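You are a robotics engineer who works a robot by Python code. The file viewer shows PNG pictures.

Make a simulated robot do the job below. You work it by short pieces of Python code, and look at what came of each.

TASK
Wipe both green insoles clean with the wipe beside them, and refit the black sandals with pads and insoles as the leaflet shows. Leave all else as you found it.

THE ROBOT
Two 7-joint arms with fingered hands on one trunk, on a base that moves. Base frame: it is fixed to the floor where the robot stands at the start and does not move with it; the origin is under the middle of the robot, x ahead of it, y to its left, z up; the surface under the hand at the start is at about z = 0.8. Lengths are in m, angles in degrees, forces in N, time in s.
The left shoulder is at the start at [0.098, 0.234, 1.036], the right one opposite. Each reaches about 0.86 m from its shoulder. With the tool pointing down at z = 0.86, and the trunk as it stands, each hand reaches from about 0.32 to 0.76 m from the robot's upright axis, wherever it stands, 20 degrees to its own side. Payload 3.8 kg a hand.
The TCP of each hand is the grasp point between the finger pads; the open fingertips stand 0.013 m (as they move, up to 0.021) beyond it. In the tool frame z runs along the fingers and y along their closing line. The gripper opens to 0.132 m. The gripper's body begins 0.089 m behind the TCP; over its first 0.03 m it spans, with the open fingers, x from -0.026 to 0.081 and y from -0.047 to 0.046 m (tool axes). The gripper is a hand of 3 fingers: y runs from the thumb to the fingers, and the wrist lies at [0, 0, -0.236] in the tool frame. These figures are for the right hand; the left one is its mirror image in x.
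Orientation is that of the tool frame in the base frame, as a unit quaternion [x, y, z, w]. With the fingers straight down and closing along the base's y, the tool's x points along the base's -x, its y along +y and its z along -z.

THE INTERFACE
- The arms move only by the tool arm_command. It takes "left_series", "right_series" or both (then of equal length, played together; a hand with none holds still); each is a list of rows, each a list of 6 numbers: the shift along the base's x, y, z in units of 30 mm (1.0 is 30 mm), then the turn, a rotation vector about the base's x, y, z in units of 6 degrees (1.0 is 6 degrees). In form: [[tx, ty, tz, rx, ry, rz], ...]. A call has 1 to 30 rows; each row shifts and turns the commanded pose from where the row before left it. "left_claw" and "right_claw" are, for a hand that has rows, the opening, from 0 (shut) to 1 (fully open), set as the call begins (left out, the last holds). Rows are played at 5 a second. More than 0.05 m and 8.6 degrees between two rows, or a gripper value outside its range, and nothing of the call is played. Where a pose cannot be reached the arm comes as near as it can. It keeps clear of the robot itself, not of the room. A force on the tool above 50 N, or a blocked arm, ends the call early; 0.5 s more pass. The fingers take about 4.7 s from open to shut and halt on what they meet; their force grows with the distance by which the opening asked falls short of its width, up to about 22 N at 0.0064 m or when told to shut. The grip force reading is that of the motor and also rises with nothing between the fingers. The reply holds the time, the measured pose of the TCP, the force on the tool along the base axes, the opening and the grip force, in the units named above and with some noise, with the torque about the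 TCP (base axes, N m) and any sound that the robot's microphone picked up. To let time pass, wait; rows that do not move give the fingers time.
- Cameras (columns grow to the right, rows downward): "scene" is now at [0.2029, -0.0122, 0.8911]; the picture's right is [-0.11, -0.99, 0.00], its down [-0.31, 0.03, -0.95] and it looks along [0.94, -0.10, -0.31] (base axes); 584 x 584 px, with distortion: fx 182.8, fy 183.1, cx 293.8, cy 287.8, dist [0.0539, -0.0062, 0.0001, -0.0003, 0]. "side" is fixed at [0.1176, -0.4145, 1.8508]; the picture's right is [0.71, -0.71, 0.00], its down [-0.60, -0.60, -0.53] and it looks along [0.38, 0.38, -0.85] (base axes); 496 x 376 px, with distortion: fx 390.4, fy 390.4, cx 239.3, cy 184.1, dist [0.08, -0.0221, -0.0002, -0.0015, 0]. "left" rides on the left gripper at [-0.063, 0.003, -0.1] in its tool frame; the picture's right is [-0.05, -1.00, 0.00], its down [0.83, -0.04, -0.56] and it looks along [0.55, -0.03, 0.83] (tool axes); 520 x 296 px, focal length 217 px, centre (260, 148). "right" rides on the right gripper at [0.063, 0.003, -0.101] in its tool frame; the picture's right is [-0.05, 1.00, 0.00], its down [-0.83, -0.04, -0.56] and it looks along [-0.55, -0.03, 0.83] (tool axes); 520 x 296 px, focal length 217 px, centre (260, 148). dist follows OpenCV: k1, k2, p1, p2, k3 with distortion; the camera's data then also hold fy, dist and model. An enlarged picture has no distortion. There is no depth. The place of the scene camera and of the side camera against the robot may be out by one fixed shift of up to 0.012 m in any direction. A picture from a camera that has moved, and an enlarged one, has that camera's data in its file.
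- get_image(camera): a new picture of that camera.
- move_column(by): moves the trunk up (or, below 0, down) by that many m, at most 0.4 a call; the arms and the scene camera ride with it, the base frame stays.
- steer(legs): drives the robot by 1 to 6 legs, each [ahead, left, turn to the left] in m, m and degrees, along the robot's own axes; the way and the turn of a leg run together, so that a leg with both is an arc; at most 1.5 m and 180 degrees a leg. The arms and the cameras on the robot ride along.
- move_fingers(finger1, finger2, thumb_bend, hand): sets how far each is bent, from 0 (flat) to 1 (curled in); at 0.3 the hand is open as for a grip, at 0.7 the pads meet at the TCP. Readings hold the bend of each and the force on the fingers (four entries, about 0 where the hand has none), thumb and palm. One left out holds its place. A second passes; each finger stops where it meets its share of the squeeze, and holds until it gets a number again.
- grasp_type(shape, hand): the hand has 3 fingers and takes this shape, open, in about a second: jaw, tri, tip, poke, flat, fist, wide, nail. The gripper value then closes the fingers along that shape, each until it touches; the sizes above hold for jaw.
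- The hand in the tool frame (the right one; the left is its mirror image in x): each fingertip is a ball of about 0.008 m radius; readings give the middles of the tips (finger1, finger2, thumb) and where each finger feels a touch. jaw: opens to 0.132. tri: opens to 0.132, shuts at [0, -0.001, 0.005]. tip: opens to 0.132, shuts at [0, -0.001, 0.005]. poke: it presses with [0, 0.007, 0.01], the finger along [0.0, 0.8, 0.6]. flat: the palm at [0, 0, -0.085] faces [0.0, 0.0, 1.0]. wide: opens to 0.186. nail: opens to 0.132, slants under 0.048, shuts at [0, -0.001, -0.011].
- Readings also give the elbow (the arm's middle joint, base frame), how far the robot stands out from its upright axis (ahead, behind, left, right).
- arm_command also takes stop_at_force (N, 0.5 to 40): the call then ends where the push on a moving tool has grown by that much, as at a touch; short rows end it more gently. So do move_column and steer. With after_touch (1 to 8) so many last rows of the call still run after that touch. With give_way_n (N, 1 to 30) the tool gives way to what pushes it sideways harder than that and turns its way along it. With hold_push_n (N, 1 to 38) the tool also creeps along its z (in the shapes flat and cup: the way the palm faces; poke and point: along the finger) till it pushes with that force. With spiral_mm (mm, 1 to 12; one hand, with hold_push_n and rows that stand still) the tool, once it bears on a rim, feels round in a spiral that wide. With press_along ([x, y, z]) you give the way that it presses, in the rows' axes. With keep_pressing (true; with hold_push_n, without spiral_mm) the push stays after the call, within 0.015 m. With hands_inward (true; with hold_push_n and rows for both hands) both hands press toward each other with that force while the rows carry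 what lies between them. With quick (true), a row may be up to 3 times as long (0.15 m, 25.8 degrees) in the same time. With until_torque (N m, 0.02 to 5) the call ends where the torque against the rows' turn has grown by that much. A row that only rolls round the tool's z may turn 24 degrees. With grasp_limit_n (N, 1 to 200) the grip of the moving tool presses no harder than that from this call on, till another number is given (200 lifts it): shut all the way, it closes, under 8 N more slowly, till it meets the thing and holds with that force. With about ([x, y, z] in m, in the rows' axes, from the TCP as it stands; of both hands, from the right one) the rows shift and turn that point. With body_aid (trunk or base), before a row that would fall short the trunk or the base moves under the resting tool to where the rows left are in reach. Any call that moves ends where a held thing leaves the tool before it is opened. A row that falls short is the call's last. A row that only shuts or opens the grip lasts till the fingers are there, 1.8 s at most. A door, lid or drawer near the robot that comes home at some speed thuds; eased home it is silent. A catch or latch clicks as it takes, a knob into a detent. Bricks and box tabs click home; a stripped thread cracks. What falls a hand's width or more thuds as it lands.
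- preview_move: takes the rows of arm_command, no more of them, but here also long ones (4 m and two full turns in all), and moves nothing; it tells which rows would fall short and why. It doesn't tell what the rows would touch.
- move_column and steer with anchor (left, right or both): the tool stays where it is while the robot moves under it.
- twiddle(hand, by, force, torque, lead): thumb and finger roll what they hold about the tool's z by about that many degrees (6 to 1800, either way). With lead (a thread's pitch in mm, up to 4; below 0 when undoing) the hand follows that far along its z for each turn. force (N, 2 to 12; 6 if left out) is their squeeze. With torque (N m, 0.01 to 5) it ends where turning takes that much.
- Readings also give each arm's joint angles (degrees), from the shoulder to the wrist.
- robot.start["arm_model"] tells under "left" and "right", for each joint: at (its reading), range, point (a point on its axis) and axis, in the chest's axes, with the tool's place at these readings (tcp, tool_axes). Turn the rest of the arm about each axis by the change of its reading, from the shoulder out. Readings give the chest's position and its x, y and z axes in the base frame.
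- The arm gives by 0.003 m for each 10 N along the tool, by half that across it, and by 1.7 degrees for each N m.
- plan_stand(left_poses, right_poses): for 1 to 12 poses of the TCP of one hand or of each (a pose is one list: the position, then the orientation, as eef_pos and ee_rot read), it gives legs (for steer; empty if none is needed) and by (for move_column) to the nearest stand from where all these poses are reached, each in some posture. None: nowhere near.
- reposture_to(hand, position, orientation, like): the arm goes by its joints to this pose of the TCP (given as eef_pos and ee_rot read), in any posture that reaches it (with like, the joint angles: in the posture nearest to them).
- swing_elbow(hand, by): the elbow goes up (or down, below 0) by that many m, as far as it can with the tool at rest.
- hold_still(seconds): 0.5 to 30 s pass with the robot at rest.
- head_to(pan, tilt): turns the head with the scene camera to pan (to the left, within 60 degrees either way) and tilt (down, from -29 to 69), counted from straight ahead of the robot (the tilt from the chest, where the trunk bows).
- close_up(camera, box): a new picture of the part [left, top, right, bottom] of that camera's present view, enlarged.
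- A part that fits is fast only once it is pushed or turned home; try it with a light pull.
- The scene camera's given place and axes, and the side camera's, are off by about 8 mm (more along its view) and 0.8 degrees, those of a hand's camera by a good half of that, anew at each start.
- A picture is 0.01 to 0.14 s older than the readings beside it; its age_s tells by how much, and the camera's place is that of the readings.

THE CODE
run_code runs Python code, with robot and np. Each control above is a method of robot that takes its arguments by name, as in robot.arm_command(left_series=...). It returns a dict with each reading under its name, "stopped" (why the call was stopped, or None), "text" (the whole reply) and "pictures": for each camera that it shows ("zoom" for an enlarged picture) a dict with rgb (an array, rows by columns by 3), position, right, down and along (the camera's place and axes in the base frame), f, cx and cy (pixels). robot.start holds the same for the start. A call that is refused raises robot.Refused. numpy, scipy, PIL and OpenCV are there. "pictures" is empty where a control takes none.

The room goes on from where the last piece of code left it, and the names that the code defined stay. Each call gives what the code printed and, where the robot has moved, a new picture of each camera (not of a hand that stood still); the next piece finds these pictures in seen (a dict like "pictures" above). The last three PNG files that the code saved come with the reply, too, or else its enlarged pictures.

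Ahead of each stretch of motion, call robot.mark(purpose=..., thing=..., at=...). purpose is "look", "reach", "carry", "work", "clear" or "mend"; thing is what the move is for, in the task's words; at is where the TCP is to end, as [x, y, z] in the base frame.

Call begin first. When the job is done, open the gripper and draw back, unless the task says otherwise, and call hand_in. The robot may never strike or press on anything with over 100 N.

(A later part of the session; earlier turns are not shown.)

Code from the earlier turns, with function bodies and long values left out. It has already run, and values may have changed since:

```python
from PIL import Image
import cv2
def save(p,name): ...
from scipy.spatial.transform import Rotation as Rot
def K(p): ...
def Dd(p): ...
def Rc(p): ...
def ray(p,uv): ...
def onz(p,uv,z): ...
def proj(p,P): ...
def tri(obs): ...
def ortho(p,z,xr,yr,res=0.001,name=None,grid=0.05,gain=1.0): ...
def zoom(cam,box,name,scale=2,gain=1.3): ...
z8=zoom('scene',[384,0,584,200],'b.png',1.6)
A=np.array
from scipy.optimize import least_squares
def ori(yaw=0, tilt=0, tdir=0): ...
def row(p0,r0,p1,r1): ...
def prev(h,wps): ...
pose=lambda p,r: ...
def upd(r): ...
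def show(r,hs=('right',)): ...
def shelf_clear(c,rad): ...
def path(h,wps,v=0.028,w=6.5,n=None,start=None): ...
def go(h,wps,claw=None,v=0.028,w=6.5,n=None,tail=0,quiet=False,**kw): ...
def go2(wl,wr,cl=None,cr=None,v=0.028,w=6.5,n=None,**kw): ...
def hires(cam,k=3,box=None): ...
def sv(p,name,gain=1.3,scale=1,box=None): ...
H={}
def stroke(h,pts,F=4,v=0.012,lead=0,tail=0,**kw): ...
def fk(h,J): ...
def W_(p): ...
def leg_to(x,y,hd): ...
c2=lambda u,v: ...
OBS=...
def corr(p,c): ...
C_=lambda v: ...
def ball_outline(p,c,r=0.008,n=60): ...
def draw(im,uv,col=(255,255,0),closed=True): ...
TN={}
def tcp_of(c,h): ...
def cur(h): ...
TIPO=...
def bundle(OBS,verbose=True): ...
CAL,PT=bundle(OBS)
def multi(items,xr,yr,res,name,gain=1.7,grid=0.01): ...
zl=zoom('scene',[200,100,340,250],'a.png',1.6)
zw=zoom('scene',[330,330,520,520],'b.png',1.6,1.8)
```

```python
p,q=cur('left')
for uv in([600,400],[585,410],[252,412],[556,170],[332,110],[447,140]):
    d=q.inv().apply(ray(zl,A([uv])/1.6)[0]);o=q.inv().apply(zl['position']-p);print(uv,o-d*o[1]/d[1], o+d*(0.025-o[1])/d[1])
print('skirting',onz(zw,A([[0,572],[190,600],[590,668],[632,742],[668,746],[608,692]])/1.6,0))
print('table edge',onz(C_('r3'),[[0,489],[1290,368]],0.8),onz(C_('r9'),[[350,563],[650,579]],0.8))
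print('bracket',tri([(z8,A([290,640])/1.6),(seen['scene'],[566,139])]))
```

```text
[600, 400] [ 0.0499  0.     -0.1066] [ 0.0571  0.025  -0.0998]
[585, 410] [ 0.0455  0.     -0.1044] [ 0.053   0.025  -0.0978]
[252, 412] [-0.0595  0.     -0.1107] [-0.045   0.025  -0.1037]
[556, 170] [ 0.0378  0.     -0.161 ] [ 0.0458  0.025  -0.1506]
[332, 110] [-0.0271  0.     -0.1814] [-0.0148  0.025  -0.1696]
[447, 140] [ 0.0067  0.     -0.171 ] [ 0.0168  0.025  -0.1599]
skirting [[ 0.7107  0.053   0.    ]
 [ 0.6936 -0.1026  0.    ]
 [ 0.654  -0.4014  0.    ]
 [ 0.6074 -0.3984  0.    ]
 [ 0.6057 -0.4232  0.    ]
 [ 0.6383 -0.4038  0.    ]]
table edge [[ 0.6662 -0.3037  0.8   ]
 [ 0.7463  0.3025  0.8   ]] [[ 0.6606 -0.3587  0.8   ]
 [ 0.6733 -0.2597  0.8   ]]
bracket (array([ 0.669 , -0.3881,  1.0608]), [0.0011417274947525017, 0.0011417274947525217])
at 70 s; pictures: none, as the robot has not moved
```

```python
from scipy.ndimage import map_coordinates,gaussian_filter,gaussian_filter1d
def ell(a,b,n=80): t=np.linspace(0,2*np.pi,n,endpoint=False);return np.c_[a*np.cos(t),b*np.sin(t)]
def resamp(P,n):
    P=np.vstack([P,P[:1]]);s=np.r_[0,np.cumsum(np.linalg.norm(np.diff(P,axis=0),axis=1))];u=np.linspace(0,s[-1],n,endpoint=False);return np.c_[np.interp(u,s,P[:,0]),np.interp(u,s,P[:,1])]
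def trap(l1,l2,hw,r,side=1,n=90):
    # apex toward +y for side=1; l1,l2 half lengths between corner centres, hw half width
    C=A([[l1,-(hw-r)],[l2,hw-r],[-l2,hw-r],[-l1,-(hw-r)]]);o=[]
    for i in range(4):
        e0=C[i]-C[i-1];e1=C[(i+1)%4]-C[i];a0=np.arctan2(-e0[0],e0[1]);a1=np.arctan2(-e1[0],e1[1]);a1=a0+(a1-a0)%(2*np.pi)
        t=np.linspace(a0,a1,10);o.append(C[i]+r*np.c_[np.cos(t),np.sin(t)])
    return resamp(np.vstack(o),n)*side
def place(T,x,y,a): c,s=np.cos(np.radians(a)),np.sin(np.radians(a));return T@A([[c,s],[-s,c]])+[x,y]
def normals(P): t=np.roll(P,-1,0)-np.roll(P,1,0);t/=np.linalg.norm(t,axis=1)[:,None];return np.c_[t[:,1],-t[:,0]]
def z3_(P,z): return np.c_[P,np.full(len(P),z)]
def edges(p,P,z,rng,occl=True):
    N=normals(P);s=np.linspace(-rng,rng,41);Q=P[:,None]+N[:,None]*s[None,:,None]
    uv=proj(p,z3_(Q.reshape(-1,2),z));im=np.sqrt(p['rgb'].astype(float))
    V=np.stack([map_coordinates(im[...,c],[uv[:,1],uv[:,0]],order=1,cval=np.nan) for c in range(3)],-1).reshape(len(P),41,3)
    G=np.linalg.norm(gaussian_filter1d(V,max(1,0.00025/(s[1]-s[0])),axis=1,order=1),axis=2);ok=~np.isnan(G).any(1);G=np.nan_to_num(G)
    if occl:
        W2=V**2;teal=(W2[...,1]>1.35*W2[...,0])&(W2[...,2]>0.8*W2[...,1])&(W2[...,2]<1.13*W2[...,1]);ok&=teal.sum(1)<6
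    k=G.argmax(1);ok&=(k>1)&(k<39);return Q[np.arange(len(P)),k],ok
def fit(p,shape,x0,z,rngs=(0.002,0.0012,0.0008),sel=None,occl=True):
    x=A(x0,float)
    for rng in rngs:
        P=shape(x);E,ok=edges(p,P,z,rng,occl);N=normals(P)
        if sel is not None: ok&=sel(P,N)
        s=least_squares(lambda x:((shape(x)-E)*N).sum(1)[ok]*1000,x,x_scale=np.where(np.abs(x)>1.5,1,0.001),loss='cauchy',f_scale=0.2);x=s.x
    return x,float(np.median(np.abs(s.fun))),int(ok.sum())
def over(p,z,polys,c,half=0.045,res=0.0002,gain=1.6):
    hx,hy=half if isinstance(half,tuple) else (half,half)
    im=ortho(p,z,(c[0]-hx,c[0]+hx),(c[1]-hy,c[1]+hy),res,gain=gain)[:int(2*hx/res)-1,:int(2*hy/res)-1].copy()
    for P,col in zip(polys,[(255,255,0),(0,255,255),(255,0,255),(255,255,255)]*3): draw(im,np.c_[(c[1]+hy-P[:,1])/res,(c[0]+hx-P[:,0])/res],col)
    return im
eS=lambda x:place(ell(x[3],x[4]),*x[:3])
ims=[]
for v,x0,z in(('r3',[0.628,-0.2386,-8,.0235,.0195],0.825),('s0',[0.649,-0.091,-8,.0235,.0195],0.825),('l0',[0.3616,0.0068,-15,.0243,.0203],0.818),('r0',[0.3616,0.0068,-15,.0243,.0203],0.818),('s1',[0.3616,0.0068,-15,.0243,.0203],0.818),('s1',[0.2865,-0.205,-6,.0243,.0203],0.818)):
    x,e,n=fit(C_(v),eS,x0,z);print(v,x,e,n);ims.append(over(C_(v),z,[eS(x)],x))
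Image.fromarray(np.vstack([np.hstack(ims[:3]),np.hstack(ims[3:])])).save('a.png');ims=[]
for v,x0,z,sd in(('r8',[0.658,-0.018,-7],0.825,1),('s0',[0.638,-0.165,-7],0.825,-1),('l0',[0.4255,-0.0095,-15],0.818,-1),('s1',[0.4255,-0.0095,-15],0.818,-1),('r0',[0.3525,-0.218,-6],0.818,1),('s1',[0.3515,-0.217,-6],0.818,1)):
    tS=lambda x:place(trap(*x[3:7],side=sd),*x[:3])
    x,e,n=fit(C_(v),tS,x0+[0.0215,0.007,0.015,0.006],z,rngs=(0.003,0.002,0.0012,0.0008));print(v,x,e,n);ims.append(over(C_(v),z,[tS(x)],x))
Image.fromarray(np.vstack([np.hstack(ims[:3]),np.hstack(ims[3:])])).save('b.png')
```

```text
r3 [ 0.6289 -0.2387 -7.6588  0.0236  0.0194] 0.06949681711690152 80
s0 [ 0.6489 -0.0902 -6.5838  0.0237  0.02  ] 0.1111405425542503 80
l0 [  0.3616   0.0068 -18.5631   0.0245   0.0205] 0.053126063818659544 79
r0 [  0.3621   0.0068 -17.7599   0.0244   0.0205] 0.04418344755605546 80
s1 [  0.3613   0.0079 -18.3942   0.0245   0.0205] 0.0901953451392362 80
s1 [ 0.2867 -0.2049 -6.9265  0.0244  0.0206] 0.06567521658334431 80
r8 [ 0.6588 -0.0161 -7.3654  0.0233  0.0093  0.0149  0.006 ] 0.06725787958817264 90
s0 [ 0.6371 -0.1648 -7.5558  0.0205  0.0076  0.0157  0.0075] 0.08426472992603389 90
l0 [  0.4255  -0.0091 -17.7681   0.0218   0.0087   0.0152   0.0067] 0.04190747193986316 86
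s1 [  0.4253  -0.0082 -17.6985   0.0217   0.008    0.0155   0.0067] 0.09158009802016963 90
r0 [ 0.3526 -0.2174 -7.0074  0.0217  0.0069  0.0161  0.0067] 0.05205101677819114 90
s1 [ 0.3515 -0.2165 -7.1802  0.0216  0.0071  0.016   0.0068] 0.08344517756219534 90
at 70 s; pictures: a.png, b.png
```

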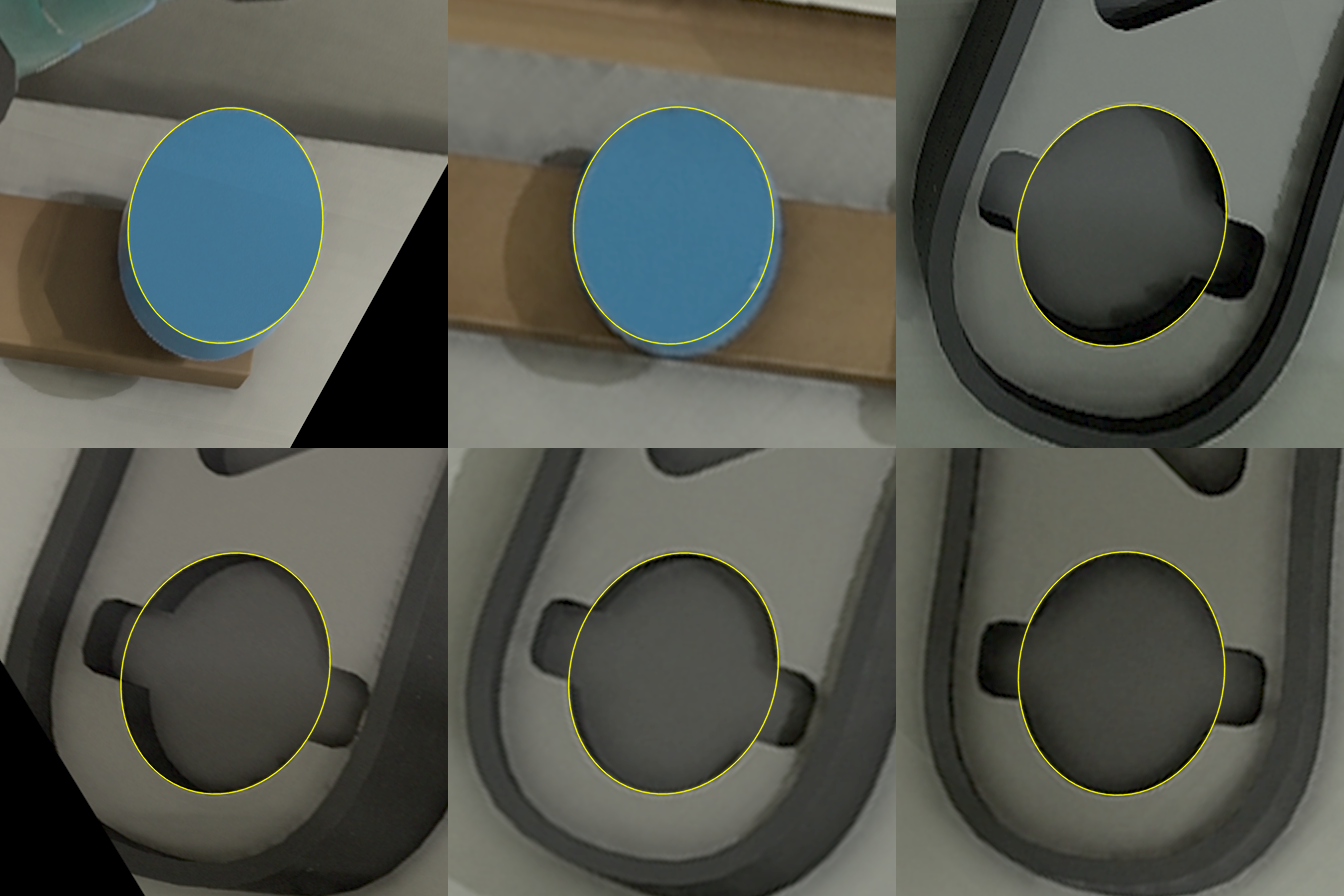

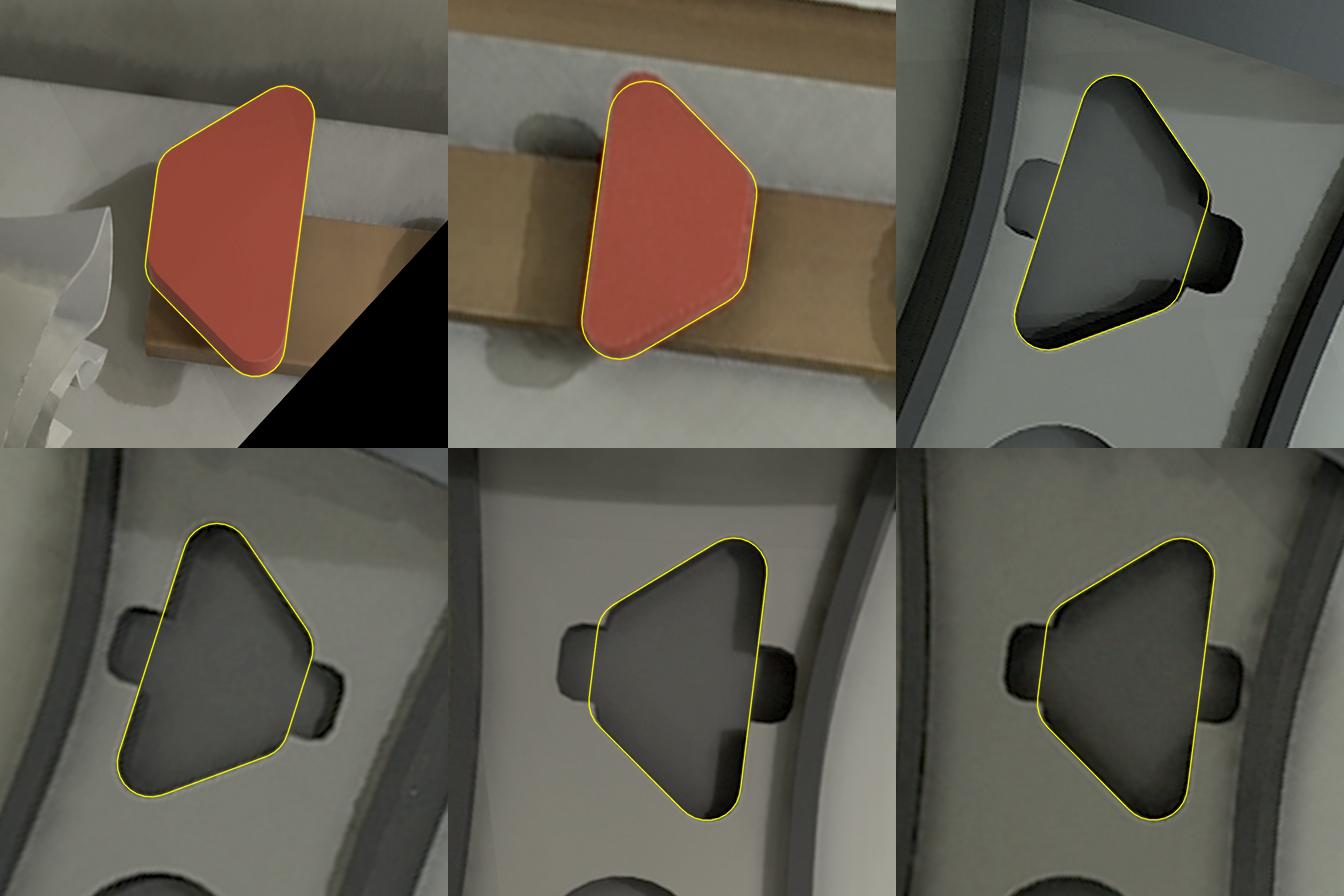

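```python
BLUE=ell(0.0235,0.0195);BLUEP=ell(0.0245,0.0205)
RED={s:trap(0.0217,0.0075,0.0149,0.0057,s) for s in(1,-1)};REDP={s:trap(0.0217,0.0075,0.0159,0.0067,s) for s in(1,-1)}
def sil(p,T,zt,th=0.006):
    c=A(p['position']);k=(c[2]-zt)/(c[2]-zt+th)
    def f(x):
        P=place(T*(1+(x[3] if len(x)>3 else 0)),*x[:3]);N=normals(P);vis=((c[:2]-P)*N).sum(1)>0
        return np.where(vis[:,None],c[:2]+(P-c[:2])*k,P)
    return f
def snap(h,box=(170,50,350,200),k=3):
    p=hires(h,k,box);q=corr(p,CAL[h]);q['tcp']=tcp_of(p,h);return q
def asif(p,pose_):
    p0,q0=p['tcp'];p1,q1=pose_;d=q1*q0.inv();o=dict(p);o['position']=p1+d.apply(p['position']-p0);o['right'],o['down'],o['along']=d.apply(Rc(p));return o
def yaw_of(q): y=q.apply([0,1,0]);return np.degrees(np.arctan2(-y[0],y[1]))
def og(yaw,t=2): return ori(yaw,t,yaw)
robot.mark(purpose='reach',thing='blue heel pad',at=[0.629,-0.239,0.829])
r=go('right',[([0.612,-0.258,0.858],og(-5)),([0.6275,-0.2387,0.846],og(-7.6))],claw=0.42,v=0.02)
print(cur('right')[0]);s=snap('right')
f=sil(s,BLUE,0.825);x,e,n=fit(s,f,[0.6289,-0.2387,-7.6,0],0.825);print(x,e,n)
Image.fromarray(over(s,0.825,[f(x)],x)).save('a.png');sv(s,'b.png')
```

```text
t 71.4 stopped None
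right [ 0.6263 -0.2383  0.8457] yaw -7.7 z [ 0.031 -0.002 -1.   ] F [0.4, 0.2, 0.1] w 0.0541 gf 0.1 [0.0, 0.0, 0.1, 0.0, 0.0, 0.0] 
  J [97.2, 71.2, -42.9, 48.2, 75.7, -100.9, -76.9] elb [0.3221, -0.236, 1.0239] tips [[0.0116, 0.0363, 0.0055], [-0.0121, 0.0354, 0.0046], [0.0001, -0.0366, 0.0044]]
["right joints allow a turn about the tool's z of: [250.0, -90.0]"]
[ 0.6263 -0.2383  0.8457]
[ 0.63   -0.24   -7.6683 -0.0063] 0.07492675664356574 80
at 71 s; pictures: scene, right, side, a.png, b.png
```

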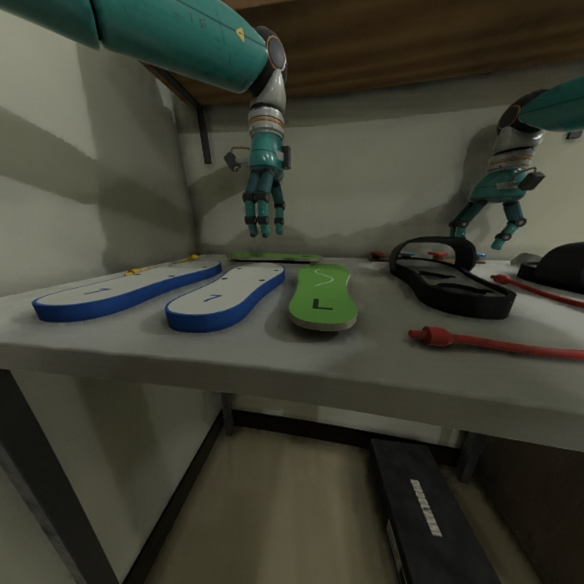

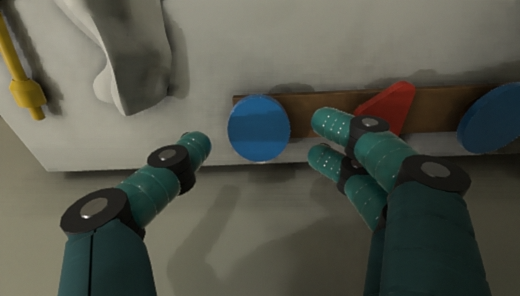

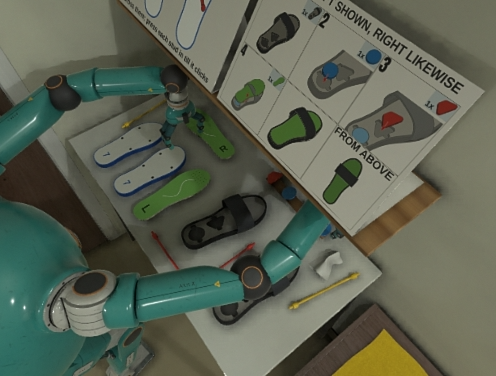

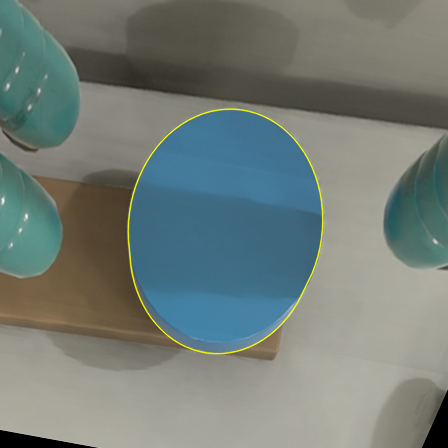

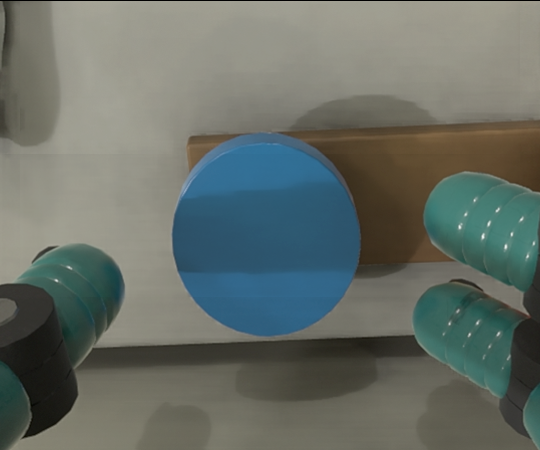

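```python
r=go('right',[([0.6298,-0.2407,0.828],og(-7.6))],v=0.008,quiet=True)
print(r['stopped'],cur('right')[0],r['right_force']);s=snap('right')
f=sil(s,BLUE,0.825);x,e,n=fit(s,f,x,0.825);print(x,e,n)
r=upd(robot.arm_command(right_series=[[0]*6]*3,right_claw=0.0,grasp_limit_n=4));show(r)
s=snap('right');G=s['tcp'];f=sil(s,BLUE,0.825);x,e,n=fit(s,f,x,0.825);print(G[0],x,e,n)
Image.fromarray(over(s,0.825,[f(x)],x)).save('a.png');sv(s,'b.png')
```

```text
None [ 0.6302 -0.2405  0.8277] [-0.2, 0.2, -0.6]
[ 0.6302 -0.2404 -7.4028 -0.0066] 0.09941732498352729 80
t 74.4 stopped None
right [ 0.6301 -0.2406  0.828 ] yaw -7.7 z [ 0.037 -0.001 -0.999] F [0.6, 1.2, -0.4] w 0.0346 gf 4.0 [1.8, 2.2, 0.0, 0.0, 3.9, 0.1] 
  J [95.4, 70.6, -42.6, 47.7, 75.5, -98.5, -77.4] elb [0.3237, -0.235, 1.0186] tips [[0.0119, 0.0251, 0.0042], [-0.0121, 0.0254, 0.0051], [-0.0002, -0.0274, 0.0038]]
['left_mean force: [0.01, -0.17, -0.01]', 'right_mean force: [0.25, 0.04, 0.05]', 'right_touch: [[0.009, 0.0187, 0.0053], [-0.01, 0.0184, 0.0046], [-0.0005, -0.0193, 0.0038]]', "right joints allow a turn about the tool's z of: [250.0, -90.0]"]
[ 0.6301 -0.2406  0.828 ] [ 0.6305 -0.2402 -8.1858  0.0013] 0.08570703287974653 64
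at 74 s; pictures: scene, right, side, a.png, b.png
```

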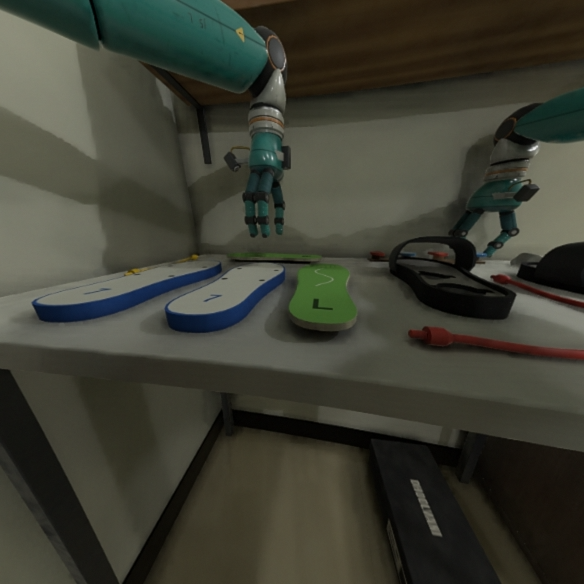

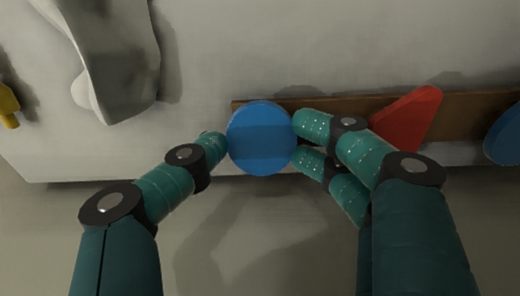

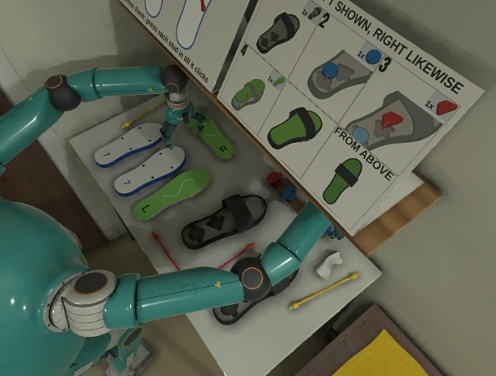

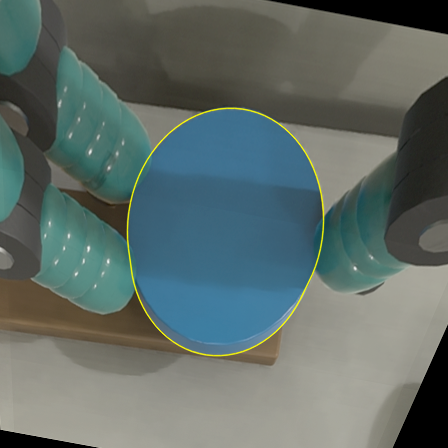

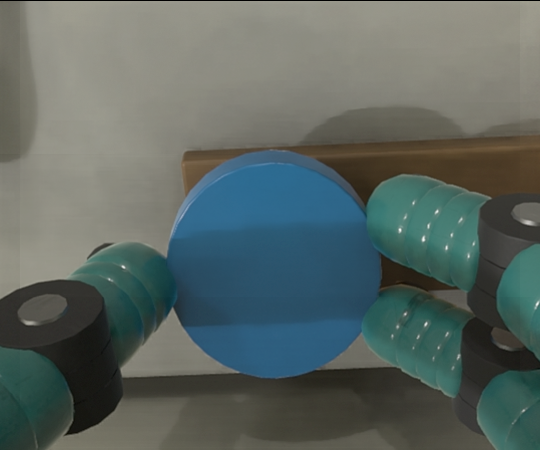

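```python
XG=x.copy()
robot.mark(purpose='carry',thing='blue heel pad',at=[0.362,0.007,0.835])
r=go('right',[([0.624,-0.236,0.86],og(-8,4)),([0.56,-0.175,0.898],og(-11,16)),([0.43,-0.065,0.903],og(-15,9)),([0.3615,0.0065,0.872],og(-17.3))])
def inhand(s,G,T,x0,zt=0.825):
    a=asif(s,G);f=sil(a,T,zt);x,e,n=fit(a,f,x0,zt);print('in hand',x,round(e,3),n);return x,over(a,zt,[f(x)],x)
def padmask(p):
    a=p['rgb'].astype(float);m=(a[...,2]>1.3*a[...,0]+4)|(a[...,0]>1.5*a[...,1]+4)|(a[...,1]>1.35*a[...,0]+4)
    return cv2.dilate(cv2.morphologyEx(m.astype(np.uint8),cv2.MORPH_OPEN,np.ones((3,3))),np.ones((17,17)))>0
def freesel(p,z):
    m=padmask(p)
    def sel(P,N):
        uv=np.round(proj(p,z3_(P,z))).astype(int);ok=(uv[:,0]>=0)&(uv[:,1]>=0)&(uv[:,0]<m.shape[1])&(uv[:,1]<m.shape[0]);ok[ok]=~m[uv[ok,1],uv[ok,0]];return ok
    return sel
ARCH=A([0.0657,0.0040])
def pockets(x,sd):  # sd=-1: middle sandal, +1: the other; x = heel pocket pose
    return place(BLUEP,*x[:3]),place(REDP[sd]+ARCH*[1,-sd],*x[:3])
def fitsandal(p,x0,sd,z=0.818,use=(1,1)):
    x=A(x0,float);sel=freesel(p,z)
    notch=[np.abs(BLUEP[:,0])>0.009,np.abs(REDP[sd][:,0])>0.009]
    for rng in(0.0025,0.0012,0.0008):
        Ps=pockets(x,sd);EE=[edges(p,P,z,rng) for P in Ps];N=np.vstack([normals(P) for P in Ps]);E=np.vstack([e[0] for e in EE])
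        ok=np.concatenate([e[1]&sel(P,None)&nn&bool(u) for e,P,nn,u in zip(EE,Ps,notch,use)])
        s_=least_squares(lambda y:np.r_[((np.vstack(pockets(y,sd))-E)*N).sum(1)[ok]*1000,(y[2]-x0[2])*0.3],x,x_scale=[.001,.001,1],loss='cauchy',f_scale=0.2);x=s_.x
    print('sandal',x,np.median(np.abs(s_.fun)).round(3),ok[:80].sum(),ok[80:].sum());return x
s=snap('right',(170,0,350,230));print(s['tcp'][0])
xh,i1=inhand(s,G,BLUE,XG)
SM=fitsandal(s,[0.3618,0.0068,-17.8],-1)
Image.fromarray(np.hstack([i1,over(s,0.818,pockets(SM,-1),SM)])).save('a.png');sv(s,'b.png',1.6)
```

```text
t 76.4 stopped stopped in row 9 (right hand): the held thing left the tool; the commanded pose is now the measured one
right [ 0.5145 -0.1363  0.9002] yaw -12.4 z [ 0.235 -0.054 -0.971] F [-0.1, 0.5, 0.2] w 0.0233 gf 0.1 [0.0, 0.0, 0.0, 0.1, 0.0, 0.1] 
  J [82.6, 91.5, -33.0, 106.6, 86.9, -96.5, -32.5] elb [0.2393, -0.3164, 1.0556] tips [[0.0114, 0.0192, 0.0047], [-0.0123, 0.018, 0.0055], [0.0006, -0.0205, 0.0042]]
["right joints allow a turn about the tool's z of: [200.0, -140.0]", 'stopped in row 9 (right hand): the held thing left the tool; the commanded pose is now the measured one']
[ 0.5146 -0.1365  0.9004]
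in hand [ 0.6291 -0.2403 -0.2099 -0.0157] 0.246 52
sandal [  0.3618   0.0068 -17.8   ] 0.0 0 0
at 77 s; pictures: scene, right, side, a.png, b.png
```

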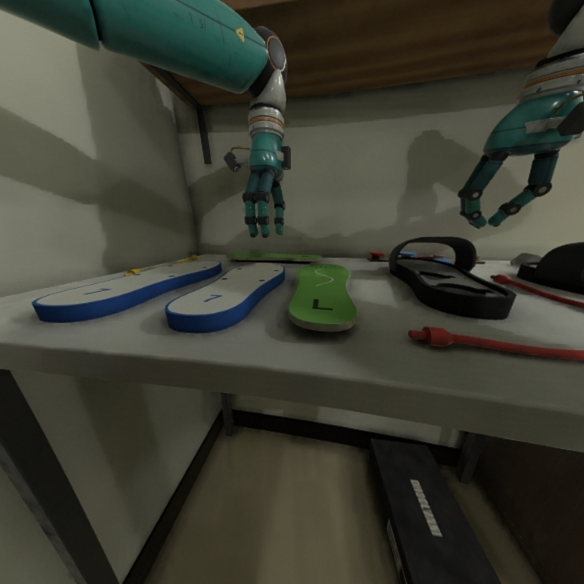

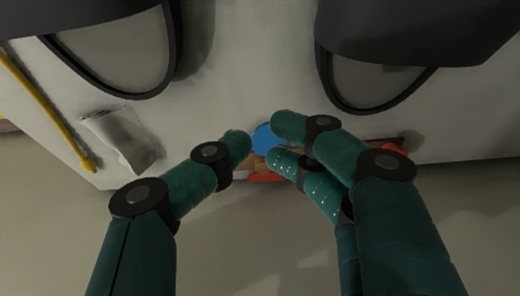

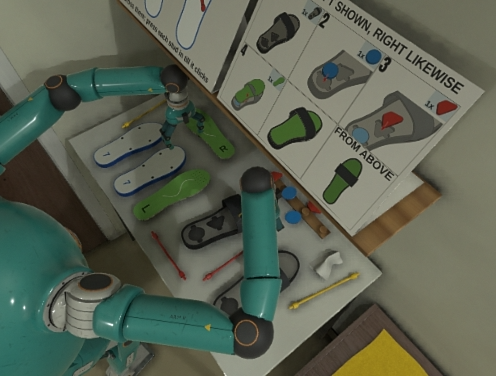

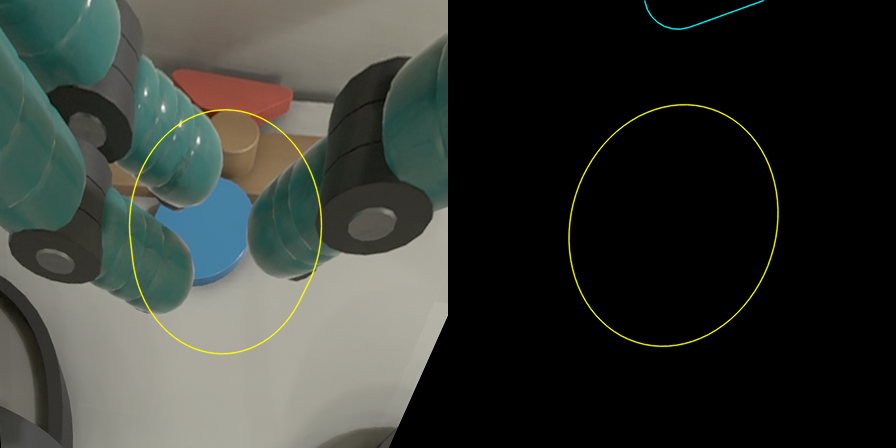

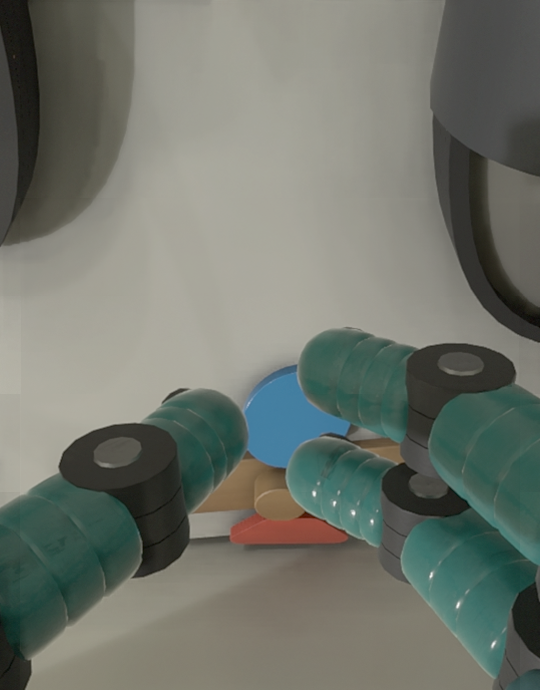

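```python
H['m0']=hires('right',6,(215,100,325,200));sv(H['m0'],'a.png',1.6,1.5)
H['ms']=hires('side',6,(262,165,345,240));sv(H['ms'],'b.png',1.5,2)
ortho(C_('ms'),0.81,(0.55,0.72),(-0.28,0.03),0.00025,'c.png',grid=0.02,gain=1.3)
print(r['text'])
```

```text
time: 76.4
left_eef_pos: [0.5399, 0.2553, 0.8845]
left_ee_rot: [-0.618, 0.787, 0.001, 0.0]
left_force: [0.2, -0.1, 0.8]
left_moment: [0.0, 0.01, -0.01]
left_gripper_width: 0.0875
left_finger_force: 0.0
left_shape: jaw
left_bend: [0.43, 0.43, 0.44]
left_finger forces: [0.0, 0.0, 0.0, 0.0, 0.0, 0.0]
left_fingertips: [[-0.0112, 0.0531, 0.0058], [0.0119, 0.0529, 0.0047], [-0.0006, -0.0537, 0.0039]]
left_joint angles: [126.2, 31.2, -72.7, 58.5, -85.6, 97.5, 34.1]
left_elbow: [0.3205, 0.4547, 1.0781]
right_eef_pos: [0.5138, -0.1369, 0.9002]
right_ee_rot: [0.108, 0.987, -0.015, 0.121]
right_force: [-0.1, 0.5, 0.2]
right_moment: [0.02, -0.02, 0.03]
right_gripper_width: 0.0233
right_finger_force: 0.1
right_shape: jaw
right_bend: [0.63, 0.64, 0.63]
right_finger forces: [0.0, 0.0, 0.0, 0.1, 0.0, 0.1]
right_fingertips: [[0.0114, 0.0192, 0.0047], [-0.0123, 0.018, 0.0055], [0.0006, -0.0205, 0.0042]]
right_joint angles: [82.6, 91.5, -33.0, 106.6, 86.9, -96.5, -32.5]
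right_elbow: [0.2393, -0.3164, 1.0556]
right joints allow a turn about the tool's z of: [200.0, -140.0]
trunk travel left (down, up): [-0.328, 0.154]
robot x, y, heading: [-0.0616, 0.1739, 7.8]
stands out: [0.685, 0.283, 0.307, 0.594]
chest position: [-0.0129, 0.1808, 1.028]
chest axes: [[0.8517, 0.1159, -0.511], [-0.1349, 0.9909, -0.0001], [0.5063, 0.069, 0.8596]]
head pan, tilt: [-6.1, 18.3]
stopped in row 9 (right hand): the held thing left the tool; the commanded pose is now the measured one
at 77 s; pictures: a.png, b.png, c.png
```

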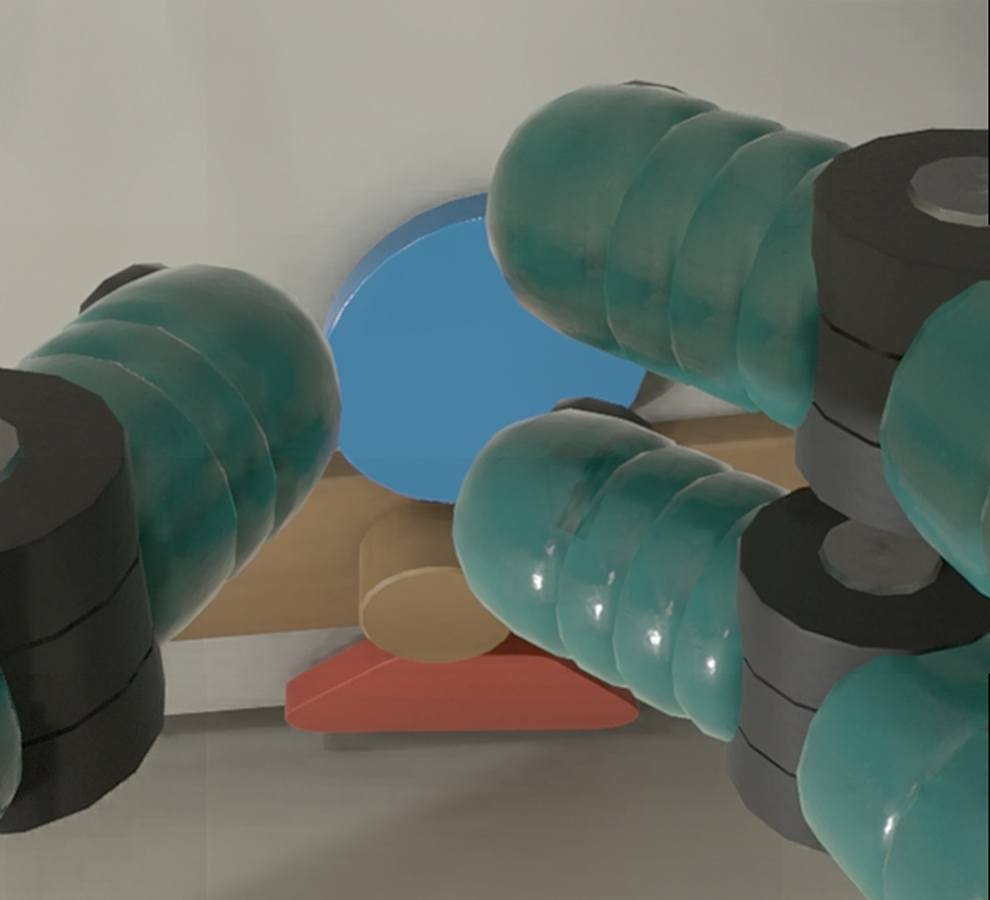

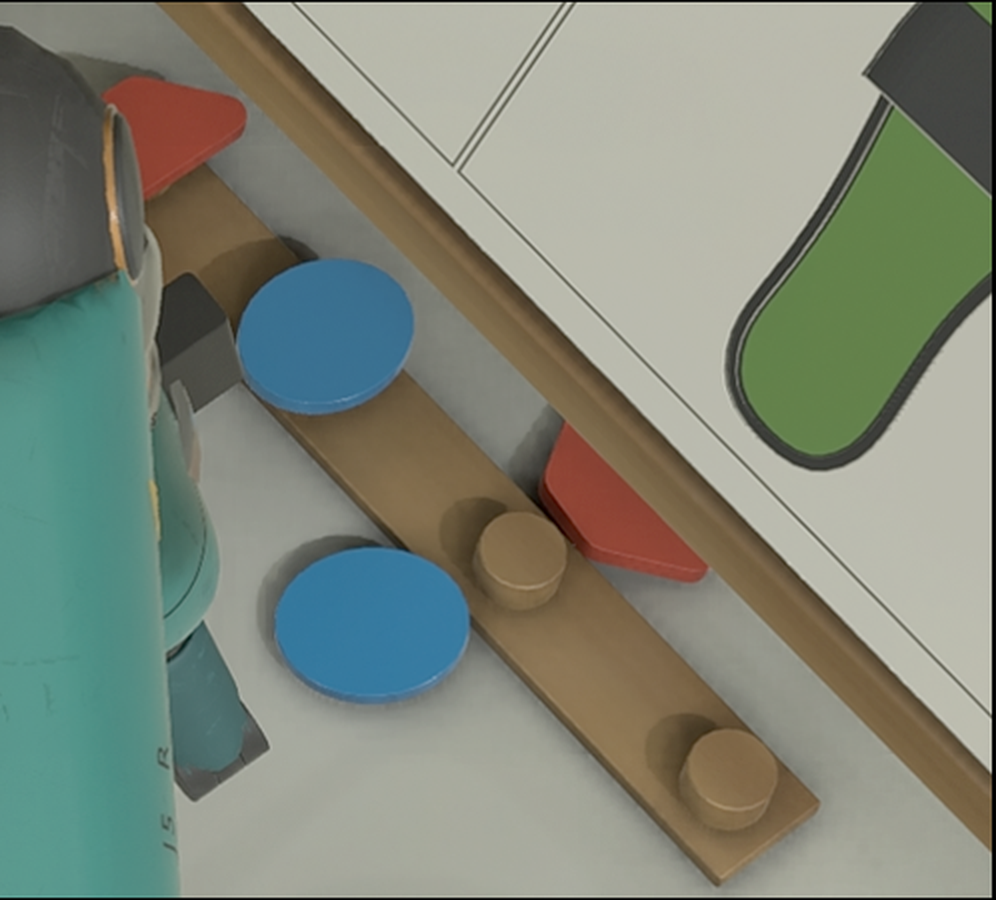

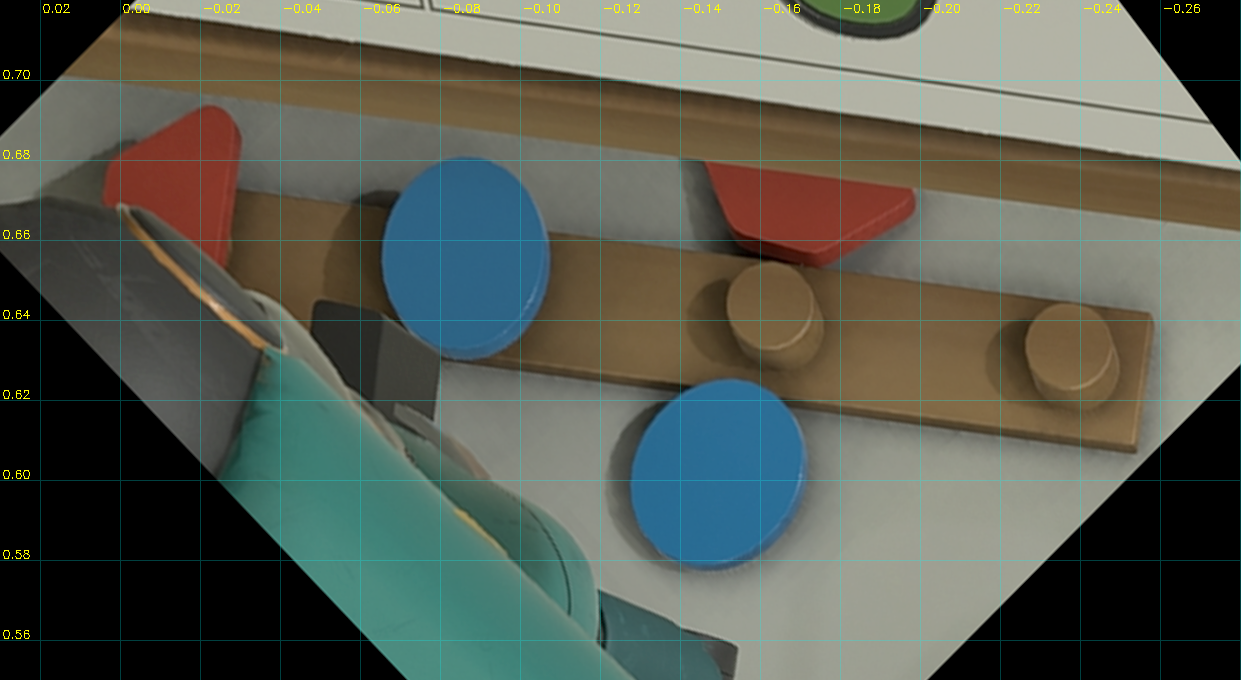

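```python
robot.mark(purpose='mend',thing='blue heel pad',at=[0.597,-0.15,0.80])
upd(robot.head_to(pan=-50,tilt=12))
r=upd(robot.grasp_type(shape='nail',hand='right'));show(r)
H['m1']=hires('right',6,(215,100,325,200));sv(H['m1'],'a.png',1.6,1.5)
def prism_fit(views,T,x0,col,th=0.006,flat=False,zf=0.806):
    # x = top-centre xyz, yaw, tilt about x, tilt about y (deg); silhouettes from colour masks
    B=[]
    for p in views:
        a=p['rgb'].astype(float)
        m=((a[...,2]>1.35*a[...,0])&(a[...,2]>1.13*a[...,1])) if col=='b' else (a[...,0]>1.9*a[...,1])
        m=cv2.morphologyEx(m.astype(np.uint8),cv2.MORPH_CLOSE,np.ones((3,3)))
        cs,_=cv2.findContours(m,cv2.RETR_EXTERNAL,cv2.CHAIN_APPROX_NONE);uv=proj(p,x0[:3])[0]
        c=max([c for c in cs if len(c)>40],key=lambda c:cv2.pointPolygonTest(c,(float(uv[0]),float(uv[1])),True))[:,0].astype(float);B.append(c[::max(1,len(c)//90)])
    def pts(x):
        Rr=Rot.from_rotvec(np.radians([x[4],x[5],0]))*Rot.from_euler('z',x[3],degrees=True);return x[:3]+Rr.apply(np.vstack([z3_(T,0),z3_(T,-th)]))
    full=(lambda y:A([y[0],y[1],zf,y[2],0,0])) if flat else (lambda y:y)
    def res(y):
        o=[]
        for p,b in zip(views,B):
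            uv=proj(p,pts(full(y)));h=uv[cv2.convexHull(uv.astype(np.float32),returnPoints=False)[:,0]]
            e=np.roll(h,-1,0)-h;n=np.c_[e[:,1],-e[:,0]];n/=np.linalg.norm(n,axis=1)[:,None];n*=np.sign(((h-h.mean(0))*n).sum(1))[:,None]
            o.append(((b[:,None]-h[None])*n[None]).sum(2).max(1)+0.3)
        return np.concatenate(o)
    y=A(x0,float)[[0,1,3]] if flat else A(x0,float);xs=[.001,.001,1] if flat else [.001]*3+[1]*3
    for fs in(6,2,0.7): s_=least_squares(res,y,x_scale=xs,diff_step=None,loss='cauchy',f_scale=fs);y=s_.x
    x=full(y);print('prism',x,np.median(np.abs(s_.fun)).round(2));return x,pts(x)
vs=[C_('m1'),C_('ms')]
xb,Pb=prism_fit(vs,BLUE,[0.601,-0.149,0.809,-40,0,-7],'b')
xr,Pr=prism_fit(vs,RED[1],[0.670,-0.169,0.808,76,0,5],'r')
for p,nm in zip(vs,('b.png','c.png')):
    im=p['rgb'].copy()
    for P in(Pb,Pr): draw(im,proj(p,P[:len(P)//2]))
    sv(im,nm,1.5,1.5)
```

```text
t 79.2 stopped None
right [ 0.5146 -0.1365  0.9003] yaw -12.4 z [ 0.235 -0.054 -0.971] F [0.2, -0.4, -0.3] w 0.1315 gf 0.1 [0.0, 0.0, 0.0, 0.0, 0.1, 0.0] 
  J [82.6, 91.5, -33.0, 106.6, 86.9, -96.5, -32.5] elb [0.2393, -0.3164, 1.0556] tips [[0.0112, 0.0712, 0.0074], [-0.0125, 0.0658, 0.0081], [0.0008, -0.072, 0.0068]]
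prism [  0.6016  -0.1491   0.8123 -42.6762  -0.3981  -6.048 ] 0.47
prism [ 0.6712 -0.1678  0.8113 72.0082  2.118  12.8243] 0.67
at 79 s; pictures: scene, right, side, a.png, b.png, c.png
```

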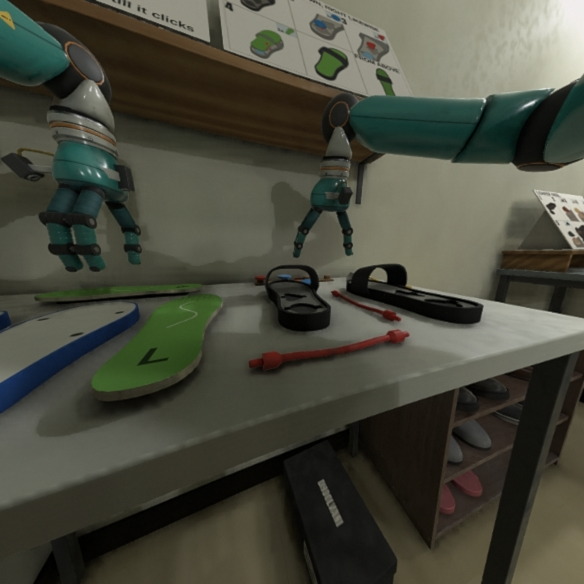

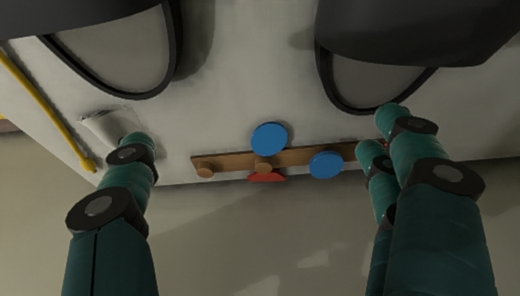

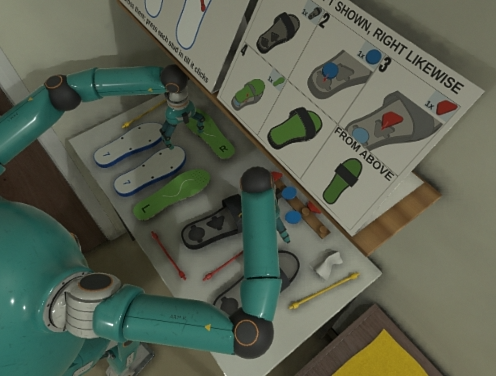

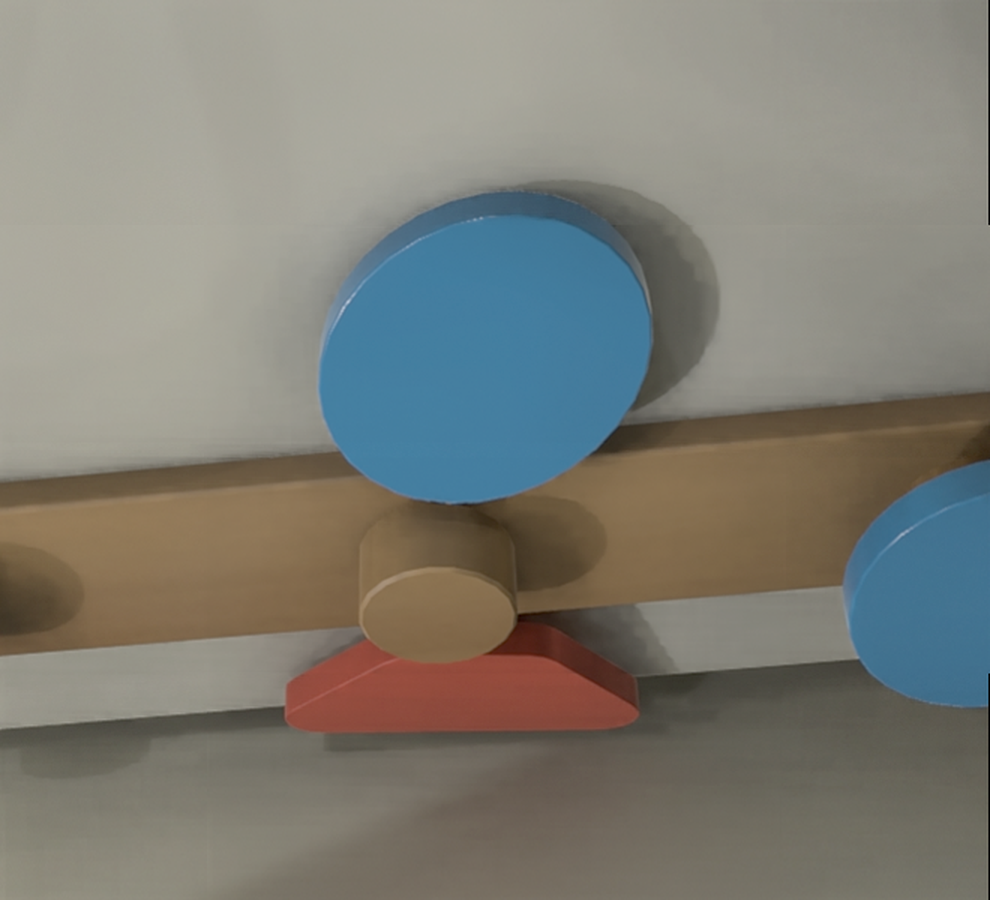

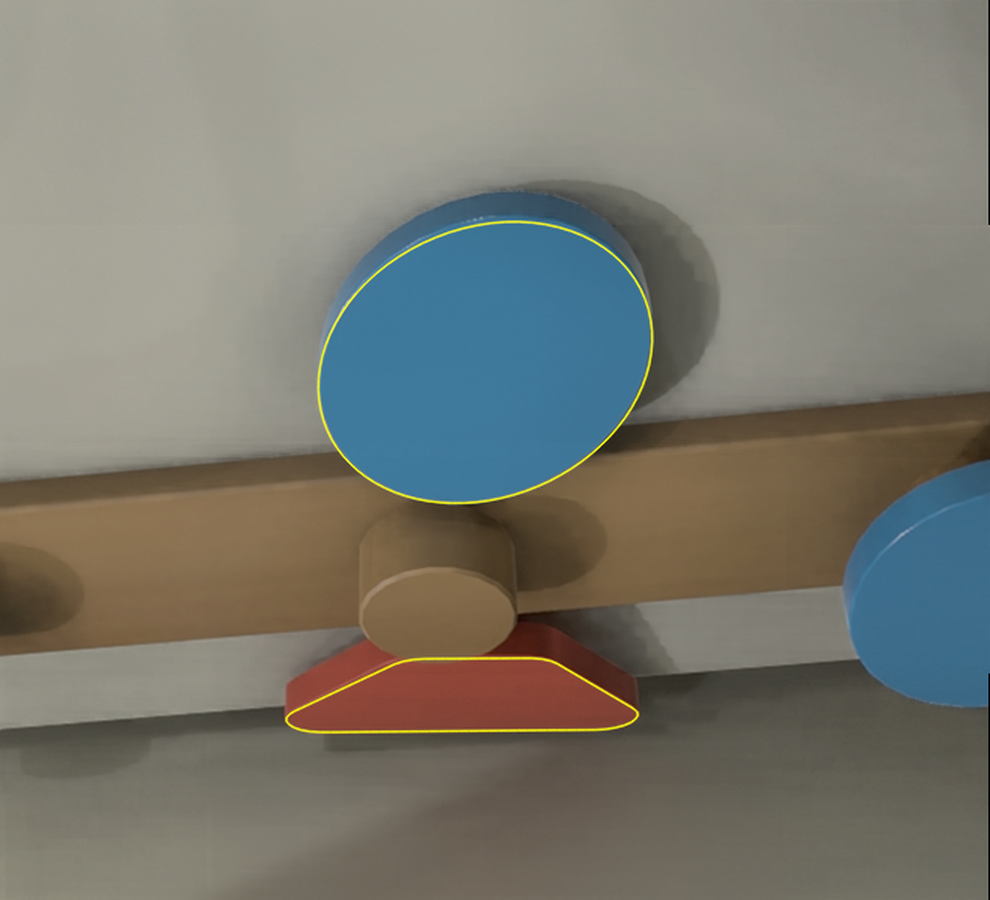

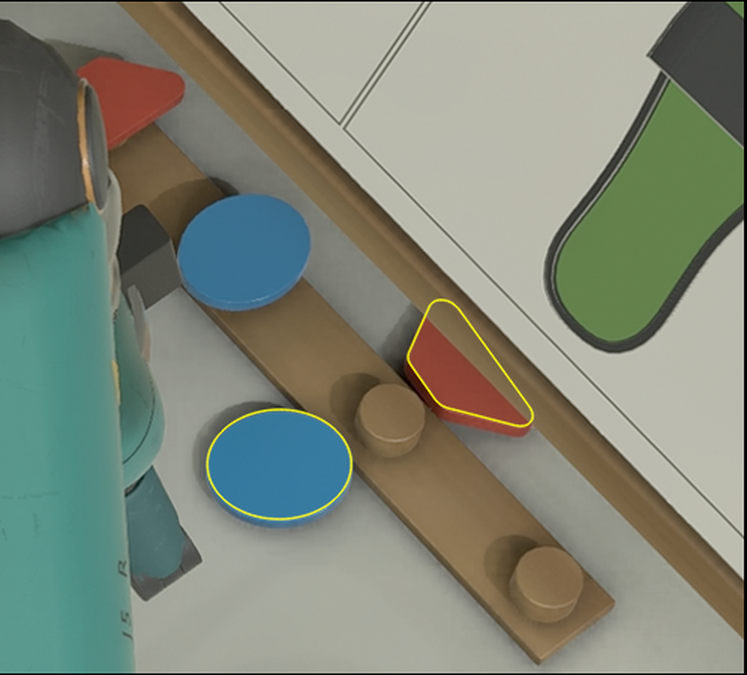

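```python
robot.mark(purpose='reach',thing='blue heel pad',at=[0.649,-0.091,0.82])
r=go('right',[([0.58,-0.115,0.893],og(-10,9)),([0.635,-0.094,0.872],og(-7.6,3))],claw=0.355,n=14)
H['n0']=hires('right',4,(140,70,380,260));sv(H['n0'],'a.png',1.6)
u,v=proj(robot.get_image(camera='scene')['pictures']['scene'],cur('right')[0])[0];zn=zoom('scene',[u-48,v-60,u+48,v+36],'b.png',2,1.7)
print(r['right_bend'])
```

```text
t 82.5 stopped None
right [ 0.6353 -0.0931  0.8714] yaw -7.6 z [ 0.05  -0.006 -0.999] F [0.2, 0.1, -0.5] w 0.0482 gf 0.0 [0.0, 0.0, 0.1, 0.0, 0.0, 0.1] 
  J [102.6, 62.6, -44.2, 60.2, 74.9, -105.1, -56.8] elb [0.3524, -0.1923, 1.0254] tips [[0.0121, 0.0329, -0.011], [-0.0111, 0.0319, -0.0109], [-0.0003, -0.0328, -0.0118]]
["right joints allow a turn about the tool's z of: [230.0, -110.0]"]
[0.59, 0.59, 0.42]
at 82 s; pictures: scene, right, side, a.png, b.png
```

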